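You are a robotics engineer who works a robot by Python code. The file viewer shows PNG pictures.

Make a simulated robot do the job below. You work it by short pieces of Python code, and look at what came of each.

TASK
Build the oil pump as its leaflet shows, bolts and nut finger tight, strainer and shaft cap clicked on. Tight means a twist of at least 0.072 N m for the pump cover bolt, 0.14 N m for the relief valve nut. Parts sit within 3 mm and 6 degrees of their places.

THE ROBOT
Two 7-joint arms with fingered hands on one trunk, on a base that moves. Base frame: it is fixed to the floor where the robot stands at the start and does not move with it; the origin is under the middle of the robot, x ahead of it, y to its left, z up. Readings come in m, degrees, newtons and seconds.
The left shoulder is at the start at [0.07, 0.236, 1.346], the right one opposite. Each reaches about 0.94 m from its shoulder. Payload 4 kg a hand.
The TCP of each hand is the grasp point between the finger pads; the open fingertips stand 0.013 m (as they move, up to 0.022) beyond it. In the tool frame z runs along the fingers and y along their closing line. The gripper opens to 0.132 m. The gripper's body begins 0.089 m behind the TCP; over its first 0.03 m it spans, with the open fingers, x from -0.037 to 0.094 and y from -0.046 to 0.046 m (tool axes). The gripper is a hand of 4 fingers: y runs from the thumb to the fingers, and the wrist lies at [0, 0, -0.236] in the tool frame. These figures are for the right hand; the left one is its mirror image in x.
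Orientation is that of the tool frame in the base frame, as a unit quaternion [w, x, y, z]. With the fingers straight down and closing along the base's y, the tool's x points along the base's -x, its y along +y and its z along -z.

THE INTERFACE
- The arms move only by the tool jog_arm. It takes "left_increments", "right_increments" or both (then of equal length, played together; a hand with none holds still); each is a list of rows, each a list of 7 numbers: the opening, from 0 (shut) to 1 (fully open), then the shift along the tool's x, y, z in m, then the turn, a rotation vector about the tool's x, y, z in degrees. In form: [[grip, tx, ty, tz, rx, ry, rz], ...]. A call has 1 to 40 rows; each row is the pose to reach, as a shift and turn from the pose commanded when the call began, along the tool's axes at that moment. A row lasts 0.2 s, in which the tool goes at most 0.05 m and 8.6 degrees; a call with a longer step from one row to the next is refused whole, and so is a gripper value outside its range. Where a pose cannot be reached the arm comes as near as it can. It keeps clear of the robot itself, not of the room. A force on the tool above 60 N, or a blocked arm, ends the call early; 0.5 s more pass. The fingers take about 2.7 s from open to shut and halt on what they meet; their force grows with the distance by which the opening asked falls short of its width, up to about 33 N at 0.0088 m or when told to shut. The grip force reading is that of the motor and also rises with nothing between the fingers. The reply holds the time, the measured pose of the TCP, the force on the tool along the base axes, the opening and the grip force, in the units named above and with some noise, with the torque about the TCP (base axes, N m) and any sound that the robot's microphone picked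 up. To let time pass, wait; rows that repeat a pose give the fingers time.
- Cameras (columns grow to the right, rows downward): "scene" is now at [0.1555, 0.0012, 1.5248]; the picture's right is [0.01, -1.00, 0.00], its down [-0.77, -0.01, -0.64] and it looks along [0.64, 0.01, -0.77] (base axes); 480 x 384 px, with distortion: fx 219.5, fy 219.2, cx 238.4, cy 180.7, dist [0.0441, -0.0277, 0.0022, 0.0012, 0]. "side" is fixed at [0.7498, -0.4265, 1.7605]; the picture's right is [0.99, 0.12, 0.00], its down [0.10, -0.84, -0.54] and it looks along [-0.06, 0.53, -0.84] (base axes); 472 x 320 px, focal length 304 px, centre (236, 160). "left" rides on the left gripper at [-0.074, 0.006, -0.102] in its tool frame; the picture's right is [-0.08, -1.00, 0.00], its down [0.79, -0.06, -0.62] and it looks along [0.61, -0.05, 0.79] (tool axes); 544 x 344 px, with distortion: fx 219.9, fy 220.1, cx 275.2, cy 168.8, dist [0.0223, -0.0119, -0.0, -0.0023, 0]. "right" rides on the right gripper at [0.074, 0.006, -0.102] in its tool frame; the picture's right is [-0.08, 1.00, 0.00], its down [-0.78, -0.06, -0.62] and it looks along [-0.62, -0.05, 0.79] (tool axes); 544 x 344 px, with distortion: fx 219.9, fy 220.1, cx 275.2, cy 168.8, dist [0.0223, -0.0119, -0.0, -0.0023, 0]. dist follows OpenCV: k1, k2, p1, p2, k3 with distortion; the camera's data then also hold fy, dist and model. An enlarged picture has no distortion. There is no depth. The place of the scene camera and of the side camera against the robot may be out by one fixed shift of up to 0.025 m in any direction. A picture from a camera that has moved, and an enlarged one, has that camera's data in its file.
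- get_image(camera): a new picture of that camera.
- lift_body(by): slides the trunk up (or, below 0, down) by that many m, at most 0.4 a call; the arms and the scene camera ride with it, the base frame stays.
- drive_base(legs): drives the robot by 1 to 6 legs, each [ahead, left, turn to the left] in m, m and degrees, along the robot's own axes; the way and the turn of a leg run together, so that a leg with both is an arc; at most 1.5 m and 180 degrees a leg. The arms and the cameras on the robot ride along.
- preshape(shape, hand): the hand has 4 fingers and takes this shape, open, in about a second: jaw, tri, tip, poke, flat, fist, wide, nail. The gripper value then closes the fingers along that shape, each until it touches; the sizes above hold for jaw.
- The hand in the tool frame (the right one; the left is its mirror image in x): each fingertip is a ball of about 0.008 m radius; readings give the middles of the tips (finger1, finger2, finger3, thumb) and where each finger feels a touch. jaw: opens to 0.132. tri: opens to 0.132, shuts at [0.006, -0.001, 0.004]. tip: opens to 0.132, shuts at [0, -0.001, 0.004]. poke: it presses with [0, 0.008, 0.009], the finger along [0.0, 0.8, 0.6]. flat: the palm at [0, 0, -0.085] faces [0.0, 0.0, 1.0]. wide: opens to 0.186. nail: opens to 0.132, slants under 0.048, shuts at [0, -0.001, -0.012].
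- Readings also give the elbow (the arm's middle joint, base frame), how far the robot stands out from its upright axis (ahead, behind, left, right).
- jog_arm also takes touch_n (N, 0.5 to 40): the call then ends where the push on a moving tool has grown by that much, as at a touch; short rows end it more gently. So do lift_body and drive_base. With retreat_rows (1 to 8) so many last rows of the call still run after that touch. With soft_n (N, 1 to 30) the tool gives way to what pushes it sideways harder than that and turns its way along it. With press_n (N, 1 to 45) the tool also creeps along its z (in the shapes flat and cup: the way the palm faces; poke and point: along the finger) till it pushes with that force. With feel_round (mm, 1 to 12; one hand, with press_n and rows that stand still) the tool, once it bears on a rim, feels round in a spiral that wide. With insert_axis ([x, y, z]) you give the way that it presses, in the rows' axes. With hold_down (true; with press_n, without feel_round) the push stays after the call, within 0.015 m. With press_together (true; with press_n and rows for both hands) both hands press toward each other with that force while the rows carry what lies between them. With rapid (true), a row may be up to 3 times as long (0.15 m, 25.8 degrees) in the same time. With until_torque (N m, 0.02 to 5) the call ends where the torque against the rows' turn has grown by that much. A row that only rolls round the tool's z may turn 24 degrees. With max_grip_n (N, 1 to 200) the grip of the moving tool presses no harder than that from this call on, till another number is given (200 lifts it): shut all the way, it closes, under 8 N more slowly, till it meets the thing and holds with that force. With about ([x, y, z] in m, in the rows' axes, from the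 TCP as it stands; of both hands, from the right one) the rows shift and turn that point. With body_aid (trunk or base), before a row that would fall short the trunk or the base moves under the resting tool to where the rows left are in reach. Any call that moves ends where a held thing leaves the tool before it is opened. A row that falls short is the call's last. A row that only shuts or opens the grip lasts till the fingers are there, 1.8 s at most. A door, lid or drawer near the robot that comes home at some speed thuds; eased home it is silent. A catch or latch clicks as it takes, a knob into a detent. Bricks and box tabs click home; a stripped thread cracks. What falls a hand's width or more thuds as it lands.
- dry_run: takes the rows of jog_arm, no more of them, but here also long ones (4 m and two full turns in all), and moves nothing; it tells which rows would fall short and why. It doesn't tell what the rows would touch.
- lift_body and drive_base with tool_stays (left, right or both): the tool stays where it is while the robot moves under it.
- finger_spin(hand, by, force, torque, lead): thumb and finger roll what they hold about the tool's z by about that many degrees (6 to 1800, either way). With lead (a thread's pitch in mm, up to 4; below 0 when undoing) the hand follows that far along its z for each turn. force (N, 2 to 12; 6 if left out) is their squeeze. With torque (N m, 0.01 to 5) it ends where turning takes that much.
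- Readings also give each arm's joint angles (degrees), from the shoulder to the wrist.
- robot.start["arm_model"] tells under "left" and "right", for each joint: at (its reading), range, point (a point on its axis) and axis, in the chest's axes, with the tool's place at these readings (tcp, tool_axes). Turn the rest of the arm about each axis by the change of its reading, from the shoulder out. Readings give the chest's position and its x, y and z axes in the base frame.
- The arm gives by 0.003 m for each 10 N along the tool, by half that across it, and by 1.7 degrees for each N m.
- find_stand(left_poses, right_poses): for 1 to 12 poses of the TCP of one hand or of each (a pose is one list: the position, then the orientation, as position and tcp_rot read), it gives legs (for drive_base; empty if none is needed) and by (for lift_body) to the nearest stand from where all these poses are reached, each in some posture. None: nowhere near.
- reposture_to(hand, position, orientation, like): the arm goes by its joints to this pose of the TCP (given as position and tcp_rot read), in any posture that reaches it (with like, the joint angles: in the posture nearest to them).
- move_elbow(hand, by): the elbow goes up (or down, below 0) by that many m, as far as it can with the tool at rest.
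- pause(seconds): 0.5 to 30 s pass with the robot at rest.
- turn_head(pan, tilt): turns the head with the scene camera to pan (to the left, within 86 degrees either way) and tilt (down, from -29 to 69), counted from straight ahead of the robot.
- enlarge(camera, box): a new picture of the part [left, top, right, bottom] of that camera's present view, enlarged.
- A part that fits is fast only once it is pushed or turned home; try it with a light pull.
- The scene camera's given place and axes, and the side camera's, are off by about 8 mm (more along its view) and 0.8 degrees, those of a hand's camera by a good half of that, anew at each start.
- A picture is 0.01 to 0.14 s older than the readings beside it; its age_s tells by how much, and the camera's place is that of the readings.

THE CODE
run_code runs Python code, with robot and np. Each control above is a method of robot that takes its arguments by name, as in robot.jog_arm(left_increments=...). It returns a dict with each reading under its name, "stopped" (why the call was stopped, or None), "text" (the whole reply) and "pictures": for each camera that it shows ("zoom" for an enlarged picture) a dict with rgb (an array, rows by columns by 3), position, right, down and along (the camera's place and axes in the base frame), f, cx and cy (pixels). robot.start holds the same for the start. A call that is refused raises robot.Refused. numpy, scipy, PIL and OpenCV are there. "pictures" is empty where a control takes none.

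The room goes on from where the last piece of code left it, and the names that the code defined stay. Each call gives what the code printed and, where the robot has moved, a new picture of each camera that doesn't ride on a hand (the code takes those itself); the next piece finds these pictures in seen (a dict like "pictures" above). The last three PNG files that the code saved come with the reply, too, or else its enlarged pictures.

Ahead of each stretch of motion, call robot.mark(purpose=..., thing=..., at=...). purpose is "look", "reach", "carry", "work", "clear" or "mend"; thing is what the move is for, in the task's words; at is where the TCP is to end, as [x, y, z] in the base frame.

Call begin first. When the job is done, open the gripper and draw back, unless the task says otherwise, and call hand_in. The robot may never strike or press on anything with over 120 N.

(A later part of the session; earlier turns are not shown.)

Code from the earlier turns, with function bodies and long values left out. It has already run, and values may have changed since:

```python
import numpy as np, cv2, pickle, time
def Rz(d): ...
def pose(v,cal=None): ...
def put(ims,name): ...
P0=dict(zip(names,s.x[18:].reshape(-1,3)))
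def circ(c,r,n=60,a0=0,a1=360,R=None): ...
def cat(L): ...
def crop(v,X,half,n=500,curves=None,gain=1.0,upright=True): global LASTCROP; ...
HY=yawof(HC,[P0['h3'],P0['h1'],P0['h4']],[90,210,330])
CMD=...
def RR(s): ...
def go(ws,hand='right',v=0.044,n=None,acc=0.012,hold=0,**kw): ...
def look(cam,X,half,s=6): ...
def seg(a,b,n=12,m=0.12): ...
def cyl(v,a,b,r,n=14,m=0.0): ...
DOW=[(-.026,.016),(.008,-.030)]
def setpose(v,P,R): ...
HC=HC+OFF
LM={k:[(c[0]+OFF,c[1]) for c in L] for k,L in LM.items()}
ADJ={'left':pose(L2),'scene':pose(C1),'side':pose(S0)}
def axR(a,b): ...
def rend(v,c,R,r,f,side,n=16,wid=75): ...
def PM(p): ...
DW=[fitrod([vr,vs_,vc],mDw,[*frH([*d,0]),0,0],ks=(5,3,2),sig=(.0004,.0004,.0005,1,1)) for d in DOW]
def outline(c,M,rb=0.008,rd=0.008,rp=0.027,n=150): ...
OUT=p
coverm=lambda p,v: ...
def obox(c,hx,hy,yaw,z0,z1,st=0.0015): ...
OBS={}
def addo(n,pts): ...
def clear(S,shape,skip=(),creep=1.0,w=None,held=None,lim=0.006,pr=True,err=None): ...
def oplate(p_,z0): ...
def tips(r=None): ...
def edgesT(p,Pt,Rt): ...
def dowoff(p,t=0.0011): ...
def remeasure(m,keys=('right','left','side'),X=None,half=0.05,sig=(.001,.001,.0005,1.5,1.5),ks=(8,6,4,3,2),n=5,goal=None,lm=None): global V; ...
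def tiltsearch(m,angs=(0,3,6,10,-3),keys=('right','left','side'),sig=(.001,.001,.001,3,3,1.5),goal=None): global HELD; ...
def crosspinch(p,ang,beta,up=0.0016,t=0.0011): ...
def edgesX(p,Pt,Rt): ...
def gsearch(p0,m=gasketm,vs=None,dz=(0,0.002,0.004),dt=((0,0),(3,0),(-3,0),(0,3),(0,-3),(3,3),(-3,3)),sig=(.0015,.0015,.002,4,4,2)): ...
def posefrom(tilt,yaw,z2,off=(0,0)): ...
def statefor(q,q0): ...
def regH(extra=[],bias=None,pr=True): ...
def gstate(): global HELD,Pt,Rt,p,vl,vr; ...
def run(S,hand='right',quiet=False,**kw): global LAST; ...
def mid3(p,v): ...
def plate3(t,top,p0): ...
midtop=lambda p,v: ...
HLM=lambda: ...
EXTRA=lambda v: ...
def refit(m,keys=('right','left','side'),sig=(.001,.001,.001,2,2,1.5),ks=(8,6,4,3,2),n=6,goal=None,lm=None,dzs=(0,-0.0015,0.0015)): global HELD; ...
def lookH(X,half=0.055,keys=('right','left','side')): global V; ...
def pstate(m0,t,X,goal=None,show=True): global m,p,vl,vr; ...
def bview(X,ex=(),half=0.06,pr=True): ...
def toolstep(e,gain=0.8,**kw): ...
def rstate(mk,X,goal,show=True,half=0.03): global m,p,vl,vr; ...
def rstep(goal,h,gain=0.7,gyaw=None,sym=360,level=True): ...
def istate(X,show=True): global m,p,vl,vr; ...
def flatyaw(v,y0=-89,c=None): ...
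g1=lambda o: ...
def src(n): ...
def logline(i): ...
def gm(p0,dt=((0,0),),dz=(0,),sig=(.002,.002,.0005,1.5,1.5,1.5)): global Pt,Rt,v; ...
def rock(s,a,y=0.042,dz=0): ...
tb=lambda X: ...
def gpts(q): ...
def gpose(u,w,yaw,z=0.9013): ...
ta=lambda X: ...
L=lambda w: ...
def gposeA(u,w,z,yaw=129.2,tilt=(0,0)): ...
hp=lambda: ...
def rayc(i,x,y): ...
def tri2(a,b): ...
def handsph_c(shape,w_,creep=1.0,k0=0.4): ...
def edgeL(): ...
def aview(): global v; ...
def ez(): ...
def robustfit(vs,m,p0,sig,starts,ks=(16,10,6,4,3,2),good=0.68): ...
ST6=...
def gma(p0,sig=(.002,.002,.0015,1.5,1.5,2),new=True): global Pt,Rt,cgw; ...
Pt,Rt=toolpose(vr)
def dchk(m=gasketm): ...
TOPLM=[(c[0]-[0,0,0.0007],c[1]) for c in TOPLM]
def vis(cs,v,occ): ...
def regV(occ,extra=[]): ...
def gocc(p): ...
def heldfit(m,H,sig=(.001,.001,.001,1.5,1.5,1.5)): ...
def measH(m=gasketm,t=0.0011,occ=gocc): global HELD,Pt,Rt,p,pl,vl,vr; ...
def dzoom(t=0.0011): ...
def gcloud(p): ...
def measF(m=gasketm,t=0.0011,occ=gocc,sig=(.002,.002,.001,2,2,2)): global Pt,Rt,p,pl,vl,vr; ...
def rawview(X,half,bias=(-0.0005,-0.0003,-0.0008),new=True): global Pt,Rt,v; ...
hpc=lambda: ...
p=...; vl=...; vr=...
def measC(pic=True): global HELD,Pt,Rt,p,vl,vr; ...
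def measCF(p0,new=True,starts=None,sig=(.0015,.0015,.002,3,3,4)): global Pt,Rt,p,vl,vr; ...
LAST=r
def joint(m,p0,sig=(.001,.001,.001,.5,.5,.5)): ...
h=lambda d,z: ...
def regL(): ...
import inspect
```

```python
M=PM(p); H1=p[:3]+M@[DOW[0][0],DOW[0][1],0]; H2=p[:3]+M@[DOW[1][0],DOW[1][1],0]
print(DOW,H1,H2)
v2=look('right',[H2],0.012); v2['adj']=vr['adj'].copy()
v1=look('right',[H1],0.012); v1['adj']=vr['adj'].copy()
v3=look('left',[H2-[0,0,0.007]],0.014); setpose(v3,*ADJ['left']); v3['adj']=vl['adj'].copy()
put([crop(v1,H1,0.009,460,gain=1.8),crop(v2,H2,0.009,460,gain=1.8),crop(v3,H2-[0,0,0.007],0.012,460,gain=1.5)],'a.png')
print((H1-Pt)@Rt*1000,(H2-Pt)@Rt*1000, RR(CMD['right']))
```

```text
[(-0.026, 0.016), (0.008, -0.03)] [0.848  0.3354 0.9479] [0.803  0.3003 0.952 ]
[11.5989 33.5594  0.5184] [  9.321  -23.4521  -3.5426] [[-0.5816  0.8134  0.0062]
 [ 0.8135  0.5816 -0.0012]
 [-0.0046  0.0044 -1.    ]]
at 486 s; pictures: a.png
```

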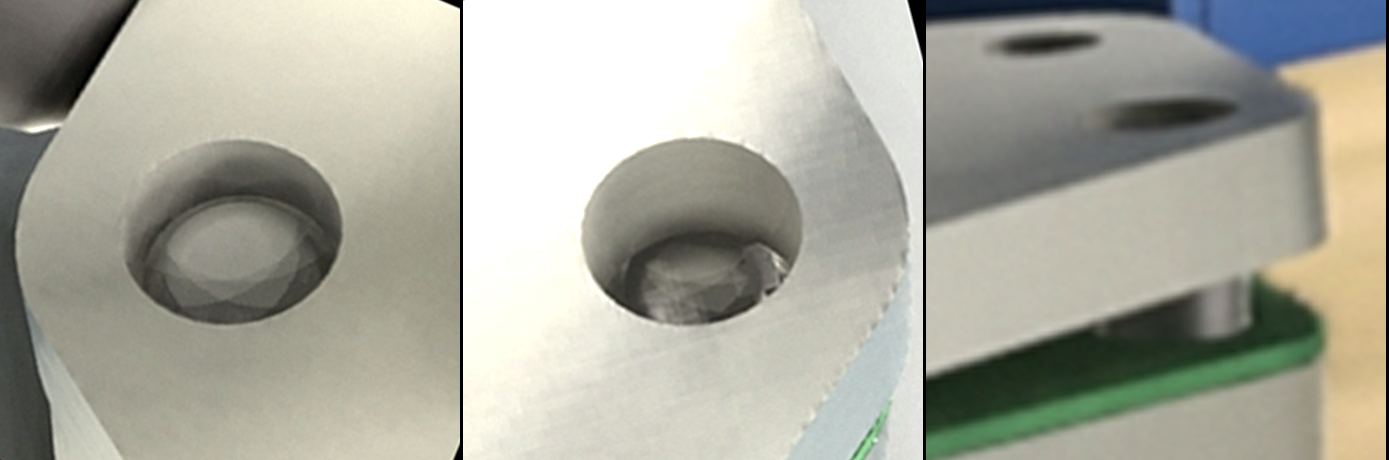

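```python
tops=[D[:3]+axR(D[3],D[4])[:,2]*0.020 for D in DW]; print(tops,DW)
ims=[]
for vv,H,T in ((v1,H1,tops[0]),(v2,H2,tops[1])):
    cs=[circ(H,.0043,40,R=M),circ(H-M[:,2]*0.007,.0043,40,R=M),circ(T,.0025,24),circ(T-[0,0,.0015],.004,30)]
    ims.append(np.vstack([crop(vv,H-[0,0,.003],0.006,460,gain=2.6),crop(vv,H-[0,0,.003],0.006,460,cs,gain=2.6)]))
v3=look('left',[H2-[0,0,0.007]],0.014); setpose(v3,*ADJ['left']); v3['adj']=vl['adj'].copy()
cs=[circ(H2,.0043,40,R=M),circ(H2-M[:,2]*0.007,.0043,40,R=M),circ(tops[1],.0025,24),circ(tops[1]-[0,0,.0048],.004,30)]
ims.append(np.vstack([crop(v3,H2-[0,0,0.007],0.012,460,gain=1.5),crop(v3,H2-[0,0,0.007],0.012,460,cs,gain=1.5)]))
put(ims,'a.png')
```

```text
[array([0.8472, 0.3344, 0.9443]), array([0.8025, 0.2985, 0.9444])] [array([0.8472, 0.3344, 0.9243, 0.1259, 0.143 ]), array([ 0.8024,  0.2983,  0.9244, -0.3974,  0.1494])]
at 486 s; pictures: a.png
```

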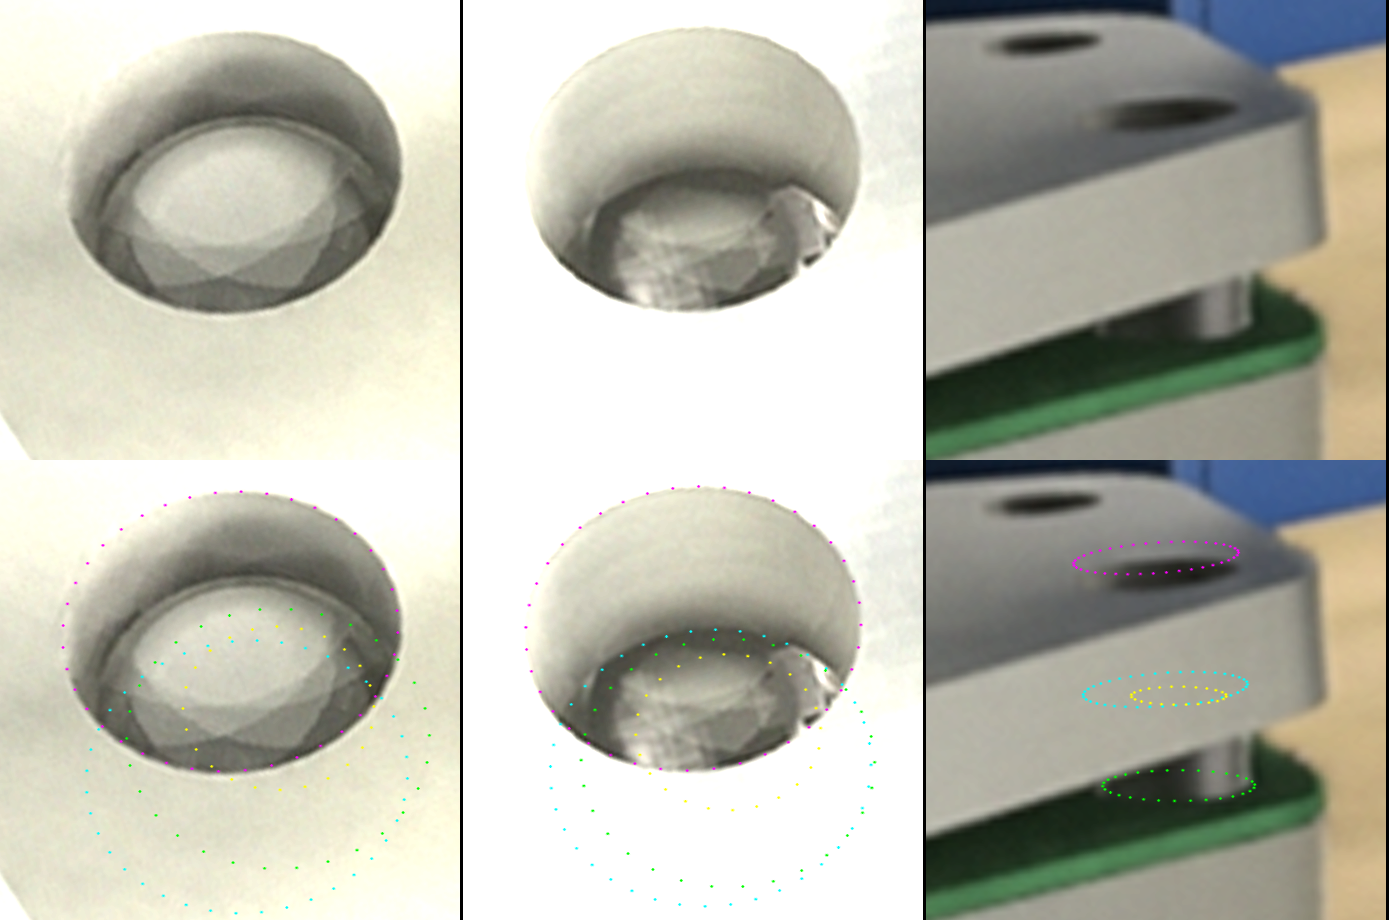

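```python
s=CMD['right']; R=RR(s)
o=outline(p[:3]-M[:,2]*0.0035,M,*OUT,n=800)[0]; T=(o-Pt)@Rt
k=np.abs(T[:,0])<0.0005; print(np.round(T[k]*1000,1))
ymax,ymin=T[k][:,1].max(),T[k][:,1].min(); wd=ymax-ymin; print(wd)
mid=0.0411-wd/2; print('mid',mid)
robot.mark(purpose='mend',thing='pump cover',at=list(map(float,np.array(LAST['right_position'])+R[:,1]*mid)))
r=go(dict(P=s['P']+R[:,1]*(mid+0.0004),g=(wd+0.003)/0.132),n=4,acc=0.002,v=0.006,max_grip_n=4)
r=run([dict(CMD['right'],g=0)],max_grip_n=4); tips()
o=measCF(p.copy())
```

```text
[[ -0.2  41.2   4.7]
 [  0.1  41.2   4.7]
 [  0.4  41.2   4.7]
 [  0.4 -31.9  -0.6]
 [  0.1 -31.9  -0.6]
 [ -0.2 -31.9  -0.5]]
0.07317080862267517
mid 0.004514595688662415
t487.4 right pos [0.83   0.3085 0.95  ] d [-0.1  0.1 -1.4] yaw -54.4 tilt [-0.2 -0.2] F [0.4, -0.5, 0.1] T [0.0, -0.01, 0.01] w 0.0762 gf 0.1 q [  98   -1 -117   68  -67   17  126]  
   | right joints allow a turn about the tool's z of: [50.0, -320.0]
t488.5 right pos [0.8287 0.3071 0.9512] d [-1.4 -1.3 -0.2] yaw -54.4 tilt [-0.3 -0.3] F [0.8, 0.3, 6.8] T [-0.05, -0.04, -0.05] w 0.0664 gf 0.0 q [  98   -1 -117   68  -67   17  126]  
   | left_mean force: [-0.2, -0.12, 0.32]
   | right_mean force: [-0.01, -0.08, 1.47]
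   | right joints allow a turn about the tool's z of: [50.0, -320.0]
tips [[103.0, -12.6], [40.9, 5.3], [103.6, -11.7], [-42.1, 4.2]]
found [  0.8313   0.3079   0.9483  -1.7027   3.5523 -88.3859] [(0.65, 0.14)]
reg [(0.56, 0.32)] ERR [ 0.8 -0.3 -0.3] vs reading [ 2.2  1.  -0.1]
pose [  0.8323   0.3086   0.9498  -1.6865   3.5488 -88.3326] off [-0.24  1.3  24.75] boss top in tool [ -0.63   2.2  -10.62]
holes - dowel tops mm [[-0.23, 0.43, -3.19], [-0.31, 1.06, 0.52]]
at 494 s; pictures: scene, side, a.png
```

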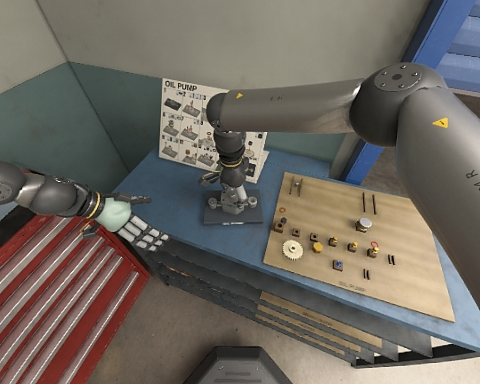

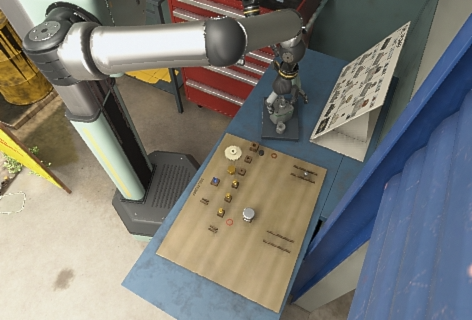

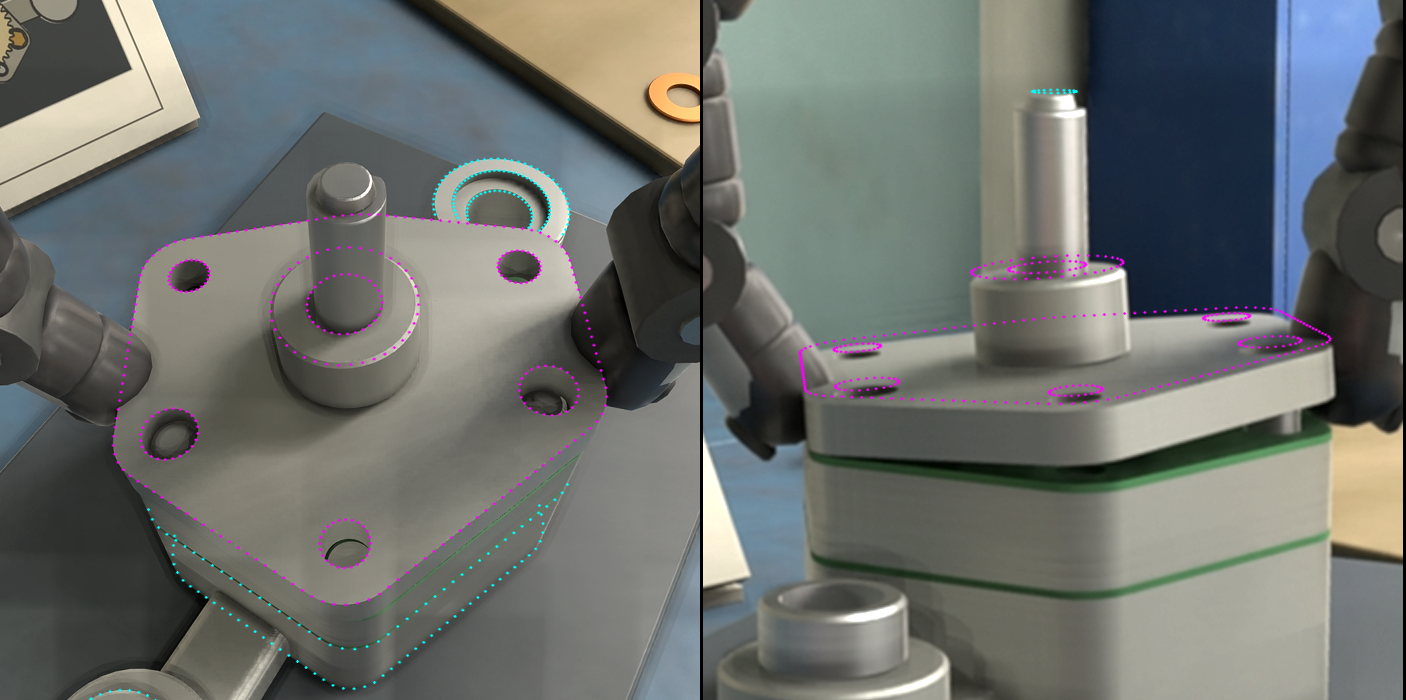

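```python
s=CMD['right']; c=np.array([0.8472,0.3344,s['P'][2]])
robot.mark(purpose='mend',thing='pump cover',at=list(map(float,c+Rz(2.2)@(s['P']-c))))
S=[dict(s,P=c+Rz(a)@(s['P']-c),yaw=s['yaw']+a) for a in (0.3,0.8,1.3,1.8,2.2,2.2)]
r=run(S); tips()
o=measCF(p.copy(),starts=None)
```

```text
t495.6 right pos [0.8303 0.3089 0.9519] d [-0.8  1.1  0.5] yaw -52.3 tilt [ 0.1 -0.2] F [0.9, -1.3, 1.7] T [0.02, 0.05, 0.01] w 0.0644 gf 3.8 q [  98   -1 -118   68  -67   18  124]  
   | right_touch: [-, [-0.0003, 0.0367, 0.005], -, [0.0004, -0.036, 0.0042]]
   | right joints allow a turn about the tool's z of: [60.0, -310.0]
tips [[90.1, -2.1], [40.4, 4.7], [87.1, -0.3], [-42.5, 3.1]]
found [  0.8327   0.3111   0.9497  -1.1932   3.9056 -88.1361] [(0.13, 0.2)]
reg [(0.17, 0.49)] ERR [0.8 1.6 0.1] vs reading [ 1.6  0.5 -0.5]
pose [  0.8331   0.3114   0.9508  -1.3104   3.8549 -88.0886] off [ 0.59  4.07 25.75] boss top in tool [  0.52   2.96 -11.28]
holes - dowel tops mm [[0.45, 3.32, -2.09], [0.53, 3.74, 1.62]]
at 499 s; pictures: scene, side, a.png
```

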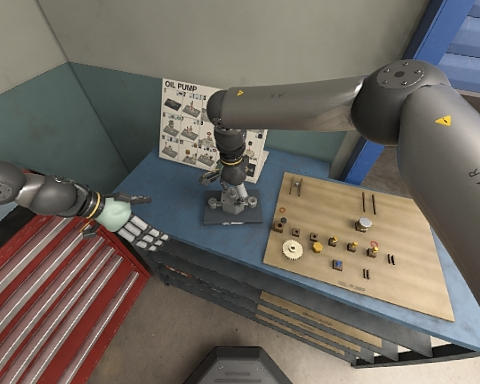

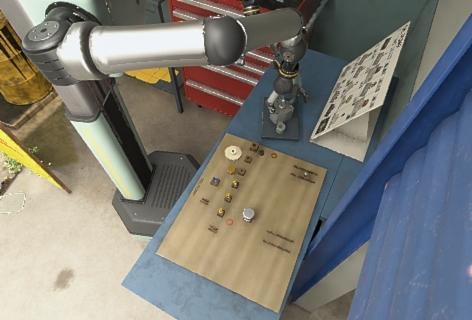

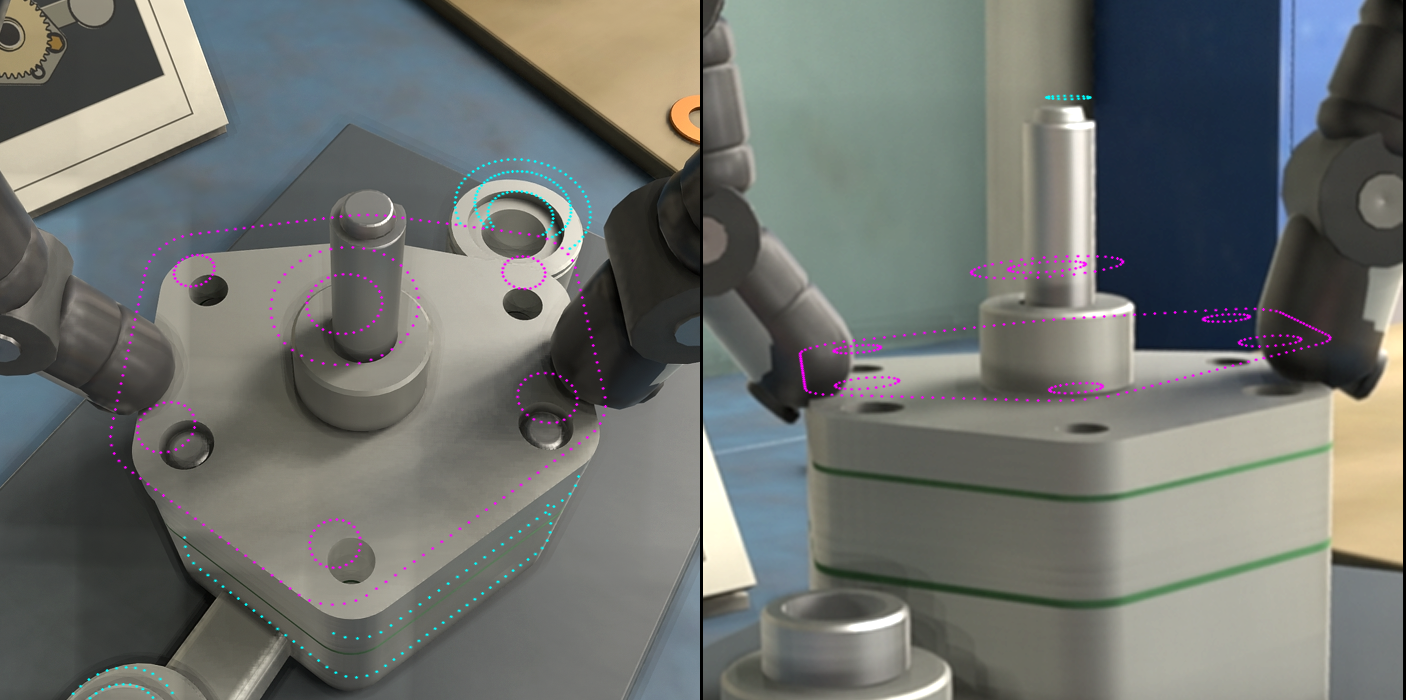

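```python
s=CMD['right']; P=s['P']
robot.mark(purpose='clear',thing='pump cover',at=[float(P[0]),float(P[1]),1.005])
S=[dict(s,P=P+[0,0,dz],g=g/132,tilt=np.zeros(3)) for dz,g in ((0.002,76),(0.010,80),(0.024,80),(0.040,80),(0.050,80),(0.054,80))]
r=run(S); tips()
p0=np.r_[HC[:2],0.9465,0,0,HY]
o=measCF(p0)
```

```text
t500.7 right pos [0.8305 0.3082 1.0051] d [-0.6  0.4 -0.3] yaw -52.3 tilt [ 0.2 -0.2] F [-0.1, -0.5, -1.0] T [-0.05, -0.03, 0.0] w 0.079 gf 0.0 q [ 103    0 -114   71  -71   20  123]  
   | right joints allow a turn about the tool's z of: [50.0, -320.0]
tips [[102.6, -12.8], [47.5, 5.0], [102.0, -12.4], [-49.1, 3.8]]
found [  0.8316   0.309    0.9472   0.0786  -0.0286 -87.4891] [(0.82, 0.1)]
reg [(0.46, 0.36)] ERR [ 1.3 -0.1 -1.5] vs reading [ 1.9 -0.5 -1.2]
pose [  0.8323   0.3081   0.9474   0.0092  -0.0071 -87.3059] off [-0.17  0.82 22.42] boss top in tool [ 0.43  0.06 44.41]
holes - dowel tops mm [[-0.15, 0.45, -3.82], [0.3, 0.22, -3.93]]
at 501 s; pictures: scene, side, a.png
```

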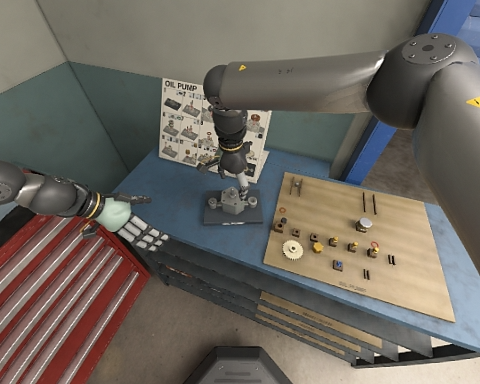

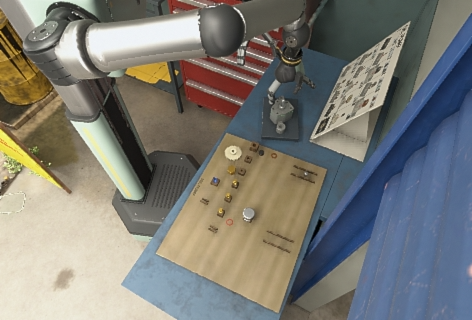

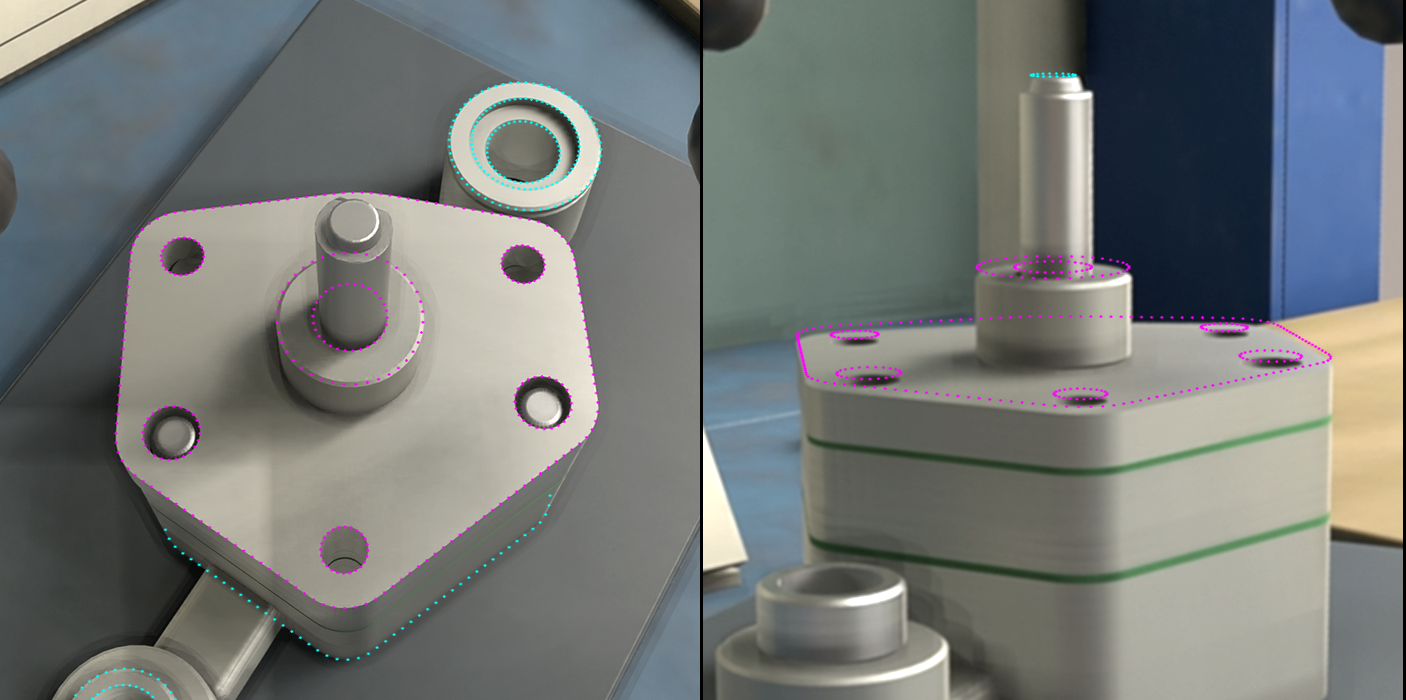

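```python
PCOV=p.copy(); ZC=0.9468
print(list(OBS.keys())); print([len(c[0]) if isinstance(c,tuple) else len(c) for c in TOPLM]); print({k:np.round(v_,4) for k,v_ in P0.items()}); print(ADJ)
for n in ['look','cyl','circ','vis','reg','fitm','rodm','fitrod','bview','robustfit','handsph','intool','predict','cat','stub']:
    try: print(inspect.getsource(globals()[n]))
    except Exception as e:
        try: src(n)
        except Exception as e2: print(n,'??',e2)
```

```text
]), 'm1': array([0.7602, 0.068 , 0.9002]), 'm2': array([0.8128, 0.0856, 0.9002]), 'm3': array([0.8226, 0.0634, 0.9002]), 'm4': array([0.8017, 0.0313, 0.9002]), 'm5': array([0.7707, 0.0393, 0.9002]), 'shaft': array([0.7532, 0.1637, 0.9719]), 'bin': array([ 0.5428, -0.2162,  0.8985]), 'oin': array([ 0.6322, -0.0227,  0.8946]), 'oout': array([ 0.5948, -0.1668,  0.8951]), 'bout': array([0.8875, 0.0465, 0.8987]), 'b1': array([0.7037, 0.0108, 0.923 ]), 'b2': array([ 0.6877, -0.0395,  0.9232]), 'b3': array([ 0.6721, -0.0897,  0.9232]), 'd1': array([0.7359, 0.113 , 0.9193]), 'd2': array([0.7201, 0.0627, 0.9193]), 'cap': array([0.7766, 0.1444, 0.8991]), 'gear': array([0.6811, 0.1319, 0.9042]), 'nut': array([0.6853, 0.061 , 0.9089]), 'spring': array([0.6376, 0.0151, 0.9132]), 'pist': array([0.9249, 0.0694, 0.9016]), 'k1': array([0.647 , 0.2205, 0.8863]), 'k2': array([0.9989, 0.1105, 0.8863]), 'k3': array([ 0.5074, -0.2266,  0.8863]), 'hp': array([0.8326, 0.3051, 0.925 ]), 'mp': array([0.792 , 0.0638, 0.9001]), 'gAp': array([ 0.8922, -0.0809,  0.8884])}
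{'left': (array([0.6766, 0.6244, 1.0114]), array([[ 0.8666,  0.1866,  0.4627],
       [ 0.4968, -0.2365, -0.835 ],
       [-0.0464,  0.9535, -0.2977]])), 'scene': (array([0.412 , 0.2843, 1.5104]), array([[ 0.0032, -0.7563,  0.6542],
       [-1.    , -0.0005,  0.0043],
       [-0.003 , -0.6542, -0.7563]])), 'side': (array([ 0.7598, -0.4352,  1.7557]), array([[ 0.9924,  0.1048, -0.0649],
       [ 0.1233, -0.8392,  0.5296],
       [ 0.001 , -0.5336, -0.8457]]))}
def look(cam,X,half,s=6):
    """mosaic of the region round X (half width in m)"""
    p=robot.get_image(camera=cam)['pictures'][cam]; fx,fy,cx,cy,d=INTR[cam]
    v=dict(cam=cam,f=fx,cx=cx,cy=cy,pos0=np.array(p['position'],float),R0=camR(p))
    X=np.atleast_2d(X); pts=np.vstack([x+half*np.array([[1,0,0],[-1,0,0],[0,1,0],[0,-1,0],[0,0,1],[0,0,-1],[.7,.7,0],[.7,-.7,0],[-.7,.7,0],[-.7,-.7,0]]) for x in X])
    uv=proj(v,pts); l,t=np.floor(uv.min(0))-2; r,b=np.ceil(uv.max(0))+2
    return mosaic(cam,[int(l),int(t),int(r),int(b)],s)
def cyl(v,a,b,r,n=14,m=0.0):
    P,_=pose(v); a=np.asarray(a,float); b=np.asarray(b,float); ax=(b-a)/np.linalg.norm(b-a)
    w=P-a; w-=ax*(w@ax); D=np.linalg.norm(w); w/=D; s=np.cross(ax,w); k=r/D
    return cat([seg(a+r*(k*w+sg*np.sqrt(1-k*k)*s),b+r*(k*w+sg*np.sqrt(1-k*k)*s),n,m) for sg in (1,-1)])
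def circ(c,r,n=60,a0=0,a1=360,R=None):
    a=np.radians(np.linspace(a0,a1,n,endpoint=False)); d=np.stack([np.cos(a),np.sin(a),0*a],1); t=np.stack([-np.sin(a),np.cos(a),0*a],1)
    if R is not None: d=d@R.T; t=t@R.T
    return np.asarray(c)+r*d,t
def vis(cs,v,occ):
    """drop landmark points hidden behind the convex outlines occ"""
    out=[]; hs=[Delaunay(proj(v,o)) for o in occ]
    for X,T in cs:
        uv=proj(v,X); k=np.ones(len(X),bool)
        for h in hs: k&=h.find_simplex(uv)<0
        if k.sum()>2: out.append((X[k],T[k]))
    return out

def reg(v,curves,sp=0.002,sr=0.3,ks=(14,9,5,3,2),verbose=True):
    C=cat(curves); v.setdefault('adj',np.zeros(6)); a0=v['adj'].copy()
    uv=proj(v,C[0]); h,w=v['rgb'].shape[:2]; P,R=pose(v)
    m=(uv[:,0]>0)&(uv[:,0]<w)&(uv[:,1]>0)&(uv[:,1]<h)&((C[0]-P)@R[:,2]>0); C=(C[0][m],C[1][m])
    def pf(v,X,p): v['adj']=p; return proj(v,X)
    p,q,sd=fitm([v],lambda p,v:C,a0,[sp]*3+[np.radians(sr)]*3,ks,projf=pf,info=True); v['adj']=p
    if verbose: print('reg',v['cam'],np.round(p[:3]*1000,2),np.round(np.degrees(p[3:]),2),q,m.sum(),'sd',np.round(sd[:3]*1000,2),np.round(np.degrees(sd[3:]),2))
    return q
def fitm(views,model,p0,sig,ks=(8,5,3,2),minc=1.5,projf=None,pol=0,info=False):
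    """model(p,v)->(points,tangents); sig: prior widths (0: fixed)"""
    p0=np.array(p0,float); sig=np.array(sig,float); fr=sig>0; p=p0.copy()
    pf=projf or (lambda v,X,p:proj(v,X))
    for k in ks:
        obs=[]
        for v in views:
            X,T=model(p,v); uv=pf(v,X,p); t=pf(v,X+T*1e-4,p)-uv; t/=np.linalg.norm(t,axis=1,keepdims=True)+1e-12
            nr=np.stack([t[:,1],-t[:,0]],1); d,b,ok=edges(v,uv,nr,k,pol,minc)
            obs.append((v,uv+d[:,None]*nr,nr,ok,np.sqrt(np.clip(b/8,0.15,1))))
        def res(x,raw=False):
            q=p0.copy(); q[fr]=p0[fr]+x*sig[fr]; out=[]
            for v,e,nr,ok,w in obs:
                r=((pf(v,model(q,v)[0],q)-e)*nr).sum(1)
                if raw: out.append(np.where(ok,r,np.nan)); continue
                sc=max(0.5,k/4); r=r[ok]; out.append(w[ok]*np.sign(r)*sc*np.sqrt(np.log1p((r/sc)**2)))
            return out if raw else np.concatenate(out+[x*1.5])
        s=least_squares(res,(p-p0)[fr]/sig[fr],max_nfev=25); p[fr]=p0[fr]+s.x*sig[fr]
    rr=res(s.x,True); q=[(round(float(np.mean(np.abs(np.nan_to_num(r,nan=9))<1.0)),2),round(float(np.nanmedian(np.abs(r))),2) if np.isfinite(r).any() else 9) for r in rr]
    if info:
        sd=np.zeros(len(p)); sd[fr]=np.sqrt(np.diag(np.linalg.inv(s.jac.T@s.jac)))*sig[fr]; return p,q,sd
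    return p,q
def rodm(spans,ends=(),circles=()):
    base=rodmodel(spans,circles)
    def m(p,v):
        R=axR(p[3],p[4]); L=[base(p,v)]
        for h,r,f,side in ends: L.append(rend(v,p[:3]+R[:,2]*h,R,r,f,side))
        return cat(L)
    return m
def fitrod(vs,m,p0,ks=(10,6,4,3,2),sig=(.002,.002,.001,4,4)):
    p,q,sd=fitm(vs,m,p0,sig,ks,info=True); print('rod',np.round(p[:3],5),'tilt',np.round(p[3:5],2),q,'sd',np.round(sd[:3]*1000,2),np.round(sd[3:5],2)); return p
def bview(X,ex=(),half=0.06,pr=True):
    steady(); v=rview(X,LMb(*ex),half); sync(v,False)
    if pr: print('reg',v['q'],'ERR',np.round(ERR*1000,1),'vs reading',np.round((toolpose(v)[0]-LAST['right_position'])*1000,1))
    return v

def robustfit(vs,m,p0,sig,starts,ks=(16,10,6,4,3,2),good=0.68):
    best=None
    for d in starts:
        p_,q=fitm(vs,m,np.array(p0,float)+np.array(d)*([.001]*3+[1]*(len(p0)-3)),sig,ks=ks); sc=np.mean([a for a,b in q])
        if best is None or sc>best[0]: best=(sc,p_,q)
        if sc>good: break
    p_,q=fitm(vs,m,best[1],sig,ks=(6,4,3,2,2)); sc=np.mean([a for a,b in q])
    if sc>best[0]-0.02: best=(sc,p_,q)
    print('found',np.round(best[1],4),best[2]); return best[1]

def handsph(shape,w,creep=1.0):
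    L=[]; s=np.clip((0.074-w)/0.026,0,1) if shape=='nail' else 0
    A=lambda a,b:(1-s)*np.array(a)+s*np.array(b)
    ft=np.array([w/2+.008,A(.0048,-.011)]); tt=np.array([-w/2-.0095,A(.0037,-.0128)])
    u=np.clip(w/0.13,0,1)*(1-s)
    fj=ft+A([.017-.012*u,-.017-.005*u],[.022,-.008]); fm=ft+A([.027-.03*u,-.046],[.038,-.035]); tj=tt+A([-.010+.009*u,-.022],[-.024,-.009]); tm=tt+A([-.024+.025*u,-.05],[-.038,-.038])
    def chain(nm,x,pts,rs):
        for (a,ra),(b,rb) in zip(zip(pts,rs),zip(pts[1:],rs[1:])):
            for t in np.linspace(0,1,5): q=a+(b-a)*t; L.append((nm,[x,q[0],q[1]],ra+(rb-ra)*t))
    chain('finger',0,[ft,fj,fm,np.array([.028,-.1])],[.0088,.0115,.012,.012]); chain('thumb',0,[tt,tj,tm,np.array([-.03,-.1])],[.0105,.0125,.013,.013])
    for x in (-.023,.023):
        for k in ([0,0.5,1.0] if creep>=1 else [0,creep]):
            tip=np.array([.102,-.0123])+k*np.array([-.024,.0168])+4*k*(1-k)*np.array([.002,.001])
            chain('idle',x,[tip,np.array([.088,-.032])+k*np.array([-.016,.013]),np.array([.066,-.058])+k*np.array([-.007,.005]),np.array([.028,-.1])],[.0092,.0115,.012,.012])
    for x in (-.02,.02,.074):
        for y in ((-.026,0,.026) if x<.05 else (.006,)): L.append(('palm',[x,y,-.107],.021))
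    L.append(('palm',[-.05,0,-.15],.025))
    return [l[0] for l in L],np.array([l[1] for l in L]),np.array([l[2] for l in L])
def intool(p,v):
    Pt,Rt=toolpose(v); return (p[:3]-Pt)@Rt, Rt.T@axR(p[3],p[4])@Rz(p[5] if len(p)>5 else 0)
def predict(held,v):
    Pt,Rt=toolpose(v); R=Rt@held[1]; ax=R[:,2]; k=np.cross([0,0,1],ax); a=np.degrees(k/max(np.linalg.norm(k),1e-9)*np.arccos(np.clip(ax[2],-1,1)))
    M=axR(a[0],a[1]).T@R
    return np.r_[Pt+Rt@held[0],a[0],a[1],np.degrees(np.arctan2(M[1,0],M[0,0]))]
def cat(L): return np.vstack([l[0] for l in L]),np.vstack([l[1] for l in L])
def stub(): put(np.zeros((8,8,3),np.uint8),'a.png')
at 501 s; pictures: none, as the robot has not moved
```

```python
print(list(OBS.keys())); print({k:(np.round(OBS[k].data.min(0),4),np.round(OBS[k].data.max(0),4)) for k in OBS if k in('b1','b2','b3','covr','gask2','midplate','shaft')})
print([ (np.round(c[0].mean(0),4),len(c[0])) for c in TOPLM]); print(type(LM), list(LM.keys()) if isinstance(LM,dict) else len(LM))
XB=[P0[k]-[0,0,0.012] for k in ('b1','b2','b3')]
VB={}
for c in ('scene','side','right'):
    try:
        VB[c]=look(c,XB,0.04)
        if c=='side': setpose(VB[c],*ADJ[c])
    except Exception as e: print(c,e)
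rows=[np.hstack([crop(VB[c],X,0.03,400,gain=1.2) for X in XB]) for c in VB]
put(np.vstack(rows),'a.png')
```

```text
['blk_d1', 'blk_d2', 'blk_b1', 'blk_b2', 'blk_b3', 'blk_spring', 'blk_shaft', 'railA1', 'railA2', 'railB1', 'railB2', 'b1', 'b2', 'b3', 'spring', 'str', 'nut', 'cap', 'pist', 'wash', 'oring', 'gear', 'srail0', 'srail1', 'fixture', 'house', 'tower', 'boss', 'shaft', 'dowels', 'wall', 'leaflet', 'gask1', 'midplate', 'gask2', 'covr']
{'b1': (array([0.6969, 0.004 , 0.8873]), array([0.7105, 0.0176, 0.9235])), 'b2': (array([ 0.6809, -0.0463,  0.8873]), array([ 0.6945, -0.0327,  0.9235])), 'b3': (array([ 0.6653, -0.0965,  0.8873]), array([ 0.6789, -0.0829,  0.9235])), 'shaft': (array([0.8275, 0.3023, 0.925 ]), array([0.8375, 0.3123, 0.987 ])), 'midplate': (array([0.7948, 0.2705, 0.925 ]), array([0.8729, 0.3428, 0.9391])), 'gask2': (array([0.7944, 0.2705, 0.9395]), array([0.873 , 0.3428, 0.9395])), 'covr': (array([0.7943, 0.2722, 0.9411]), array([0.874 , 0.3446, 0.9552]))}
[(array([0.8645, 0.3085, 0.9384]), 36), (array([0.8154, 0.3344, 0.9384]), 36), (array([0.8176, 0.279 , 0.9384]), 36), (array([0.8314, 0.3089, 0.9382]), 100)]
<class 'dict'> ['house', 'gear', 'blocks', 'boss', 'rails']
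at 501 s; pictures: a.png
```

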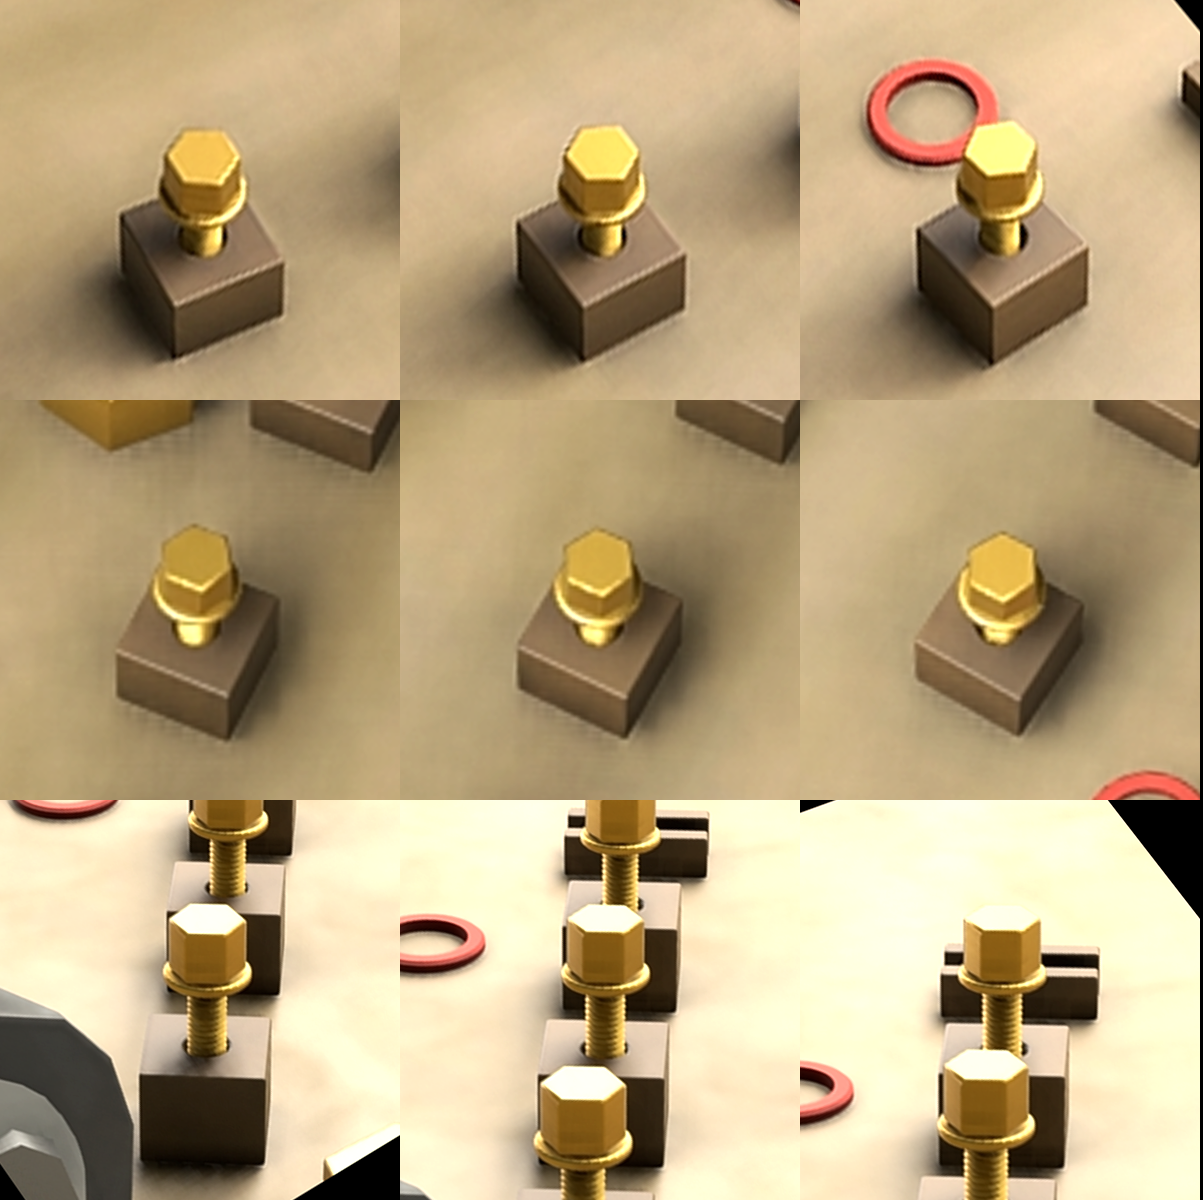

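```python
def hexv(c,R,af,ph=0):
    a=np.radians(30+60*np.arange(7)+ph); return np.asarray(c)+af/np.sqrt(3)*np.stack([np.cos(a),np.sin(a),0*a],1)@R.T
def hexm(v,c,R,af,h,n=7,ch=0.0003,bottom=True):
    """hex prism, top centre c, flats' normal along R[:,0]"""
    Pc_,_=pose(v); z=R[:,2]; Vt=hexv(c,R,af); Vi=hexv(c,R,af-2*ch); L=[]
    fr=[((Vt[i]+Vt[i+1])/2-c)@(Pc_-(Vt[i]+Vt[i+1])/2)>0 for i in range(6)]
    for i in range(6):
        if fr[i]:
            L.append(seg(Vt[i]-z*ch,Vt[i+1]-z*ch,n,0.1))
            if bottom: L.append(seg(Vt[i]-z*h,Vt[i+1]-z*h,n,0.1))
        else: L.append(seg(Vi[i],Vi[i+1],n,0.1))
        if fr[i] or fr[i-1]: L.append(seg(Vt[i]-z*ch,Vt[i]-z*h,n,0.1))
    return L,fr
def facing(v,c,R):
    d=(pose(v)[0]-c)@R; return np.degrees(np.arctan2(d[1],d[0]))
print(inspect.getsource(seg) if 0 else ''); src('seg'); src('rend'); src('PM'); src('LMb'); src('rview'); src('sync'); src('steady')
```

```text
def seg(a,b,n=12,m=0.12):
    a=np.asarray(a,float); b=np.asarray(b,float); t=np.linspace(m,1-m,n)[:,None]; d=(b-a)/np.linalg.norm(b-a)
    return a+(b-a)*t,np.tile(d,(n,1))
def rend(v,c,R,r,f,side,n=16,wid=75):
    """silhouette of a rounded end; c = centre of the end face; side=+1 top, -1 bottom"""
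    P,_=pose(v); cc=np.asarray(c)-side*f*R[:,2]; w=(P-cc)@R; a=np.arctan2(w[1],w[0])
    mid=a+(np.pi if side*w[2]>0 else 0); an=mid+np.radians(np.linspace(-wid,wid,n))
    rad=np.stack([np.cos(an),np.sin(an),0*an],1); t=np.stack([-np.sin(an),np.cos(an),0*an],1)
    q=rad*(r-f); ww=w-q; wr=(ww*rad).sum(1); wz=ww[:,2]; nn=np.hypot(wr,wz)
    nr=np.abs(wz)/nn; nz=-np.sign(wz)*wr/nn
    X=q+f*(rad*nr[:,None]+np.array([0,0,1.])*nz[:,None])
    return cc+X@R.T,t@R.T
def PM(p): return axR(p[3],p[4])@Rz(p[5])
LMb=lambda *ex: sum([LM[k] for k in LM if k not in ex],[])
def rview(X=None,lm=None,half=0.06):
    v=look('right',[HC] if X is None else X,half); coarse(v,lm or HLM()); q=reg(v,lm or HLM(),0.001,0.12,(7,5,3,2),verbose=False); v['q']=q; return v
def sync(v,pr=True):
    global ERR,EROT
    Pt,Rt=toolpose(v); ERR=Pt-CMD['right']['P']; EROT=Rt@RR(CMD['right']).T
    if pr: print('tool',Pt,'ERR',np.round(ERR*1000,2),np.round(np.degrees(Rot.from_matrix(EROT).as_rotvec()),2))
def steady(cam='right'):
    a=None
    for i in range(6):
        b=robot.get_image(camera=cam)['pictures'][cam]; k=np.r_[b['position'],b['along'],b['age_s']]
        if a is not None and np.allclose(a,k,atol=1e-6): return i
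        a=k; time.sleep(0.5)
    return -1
at 501 s; pictures: none, as the robot has not moved
```

```python
BH,BF,BRF,BLEN=0.0088,0.0012,0.0065,0.0357
def boltm(slen=0.010,s0=0.004,tip=False,head=True):
    def m(p,v):
        R=PM(p); c=p[:3]; z=R[:,2]; a=facing(v,c,R); bh=p[6] if len(p)>6 else BH; L=[]
        if head:
            # faces are chosen once per view so that the point count stays the same
            key=('fr',id(m)); 
            if key not in v: v[key]=hexm(v,c,R,0.010,bh)[1]
            fr=v[key]; Vt=hexv(c,R,0.010); Vi=hexv(c,R,0.0094)
            for i in range(6):
                if fr[i]: L+=[seg(Vt[i]-z*.0003,Vt[i+1]-z*.0003,7,.1)]
                else: L.append(seg(Vi[i],Vi[i+1],7,.1))
                if fr[i] or fr[i-1]: L.append(seg(Vt[i]-z*.0003,Vt[i]-z*bh,7,.1))
        L.append(circ(c-z*(bh+BF-0.0002),BRF-0.0001,26,a-88,a+88,R=R))
        if slen>s0: L.append(cyl(v,c-z*(bh+BF+s0),c-z*(bh+BF+slen),0.003,10))
        if tip: L.append(rend(v,c-z*BLEN,R,0.003,0.0006,-1))
        return cat(L)
    return m
PB={}; ims=[]
for k in ('b1','b2','b3'):
    row=[]; 
    for c in ('scene','side','right'):
        vv=VB[c]; m=boltm(0.009,0.005) if c=='right' else boltm(0)
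        pp=robustfit([vv],m,np.r_[P0[k],0,0,12.7,BH],(.002,.002,.0005,0,0,10,.0003),ST6[:1] if 0 else [np.r_[d,0] for d in ST6],ks=(10,6,4,3,2)); PB[k,c]=pp
        row.append(crop(vv,pp[:3]-[0,0,.008],0.016,330,[m(pp,vv)],gain=1.1))
    ims.append(np.hstack(row))
put(np.vstack(ims),'a.png')
```

```text
found [ 0.7041  0.0098  0.9216  0.      0.     13.9074  0.0087] [(0.65, 0.37)]
found [ 0.703   0.0117  0.9231  0.      0.     12.947   0.0088] [(0.81, 0.24)]
found [ 0.7031  0.0129  0.9258  0.      0.     14.973   0.0088] [(0.57, 0.19)]
found [ 0.6877 -0.04    0.9232  0.      0.     15.0172  0.0087] [(0.71, 0.21)]
found [ 0.6873 -0.0391  0.9232  0.      0.     14.6491  0.0087] [(0.81, 0.26)]
found [ 0.6861 -0.0425  0.9232  0.      0.     14.3476  0.009 ] [(0.61, 0.19)]
found [ 0.6726 -0.0903  0.9232  0.      0.     16.549   0.0087] [(0.79, 0.35)]
found [ 0.6722 -0.0894  0.9232  0.      0.     17.3962  0.0088] [(0.83, 0.23)]
found [ 0.6725 -0.0871  0.9258  0.      0.     15.0273  0.0088] [(0.66, 0.34)]
at 501 s; pictures: a.png
```

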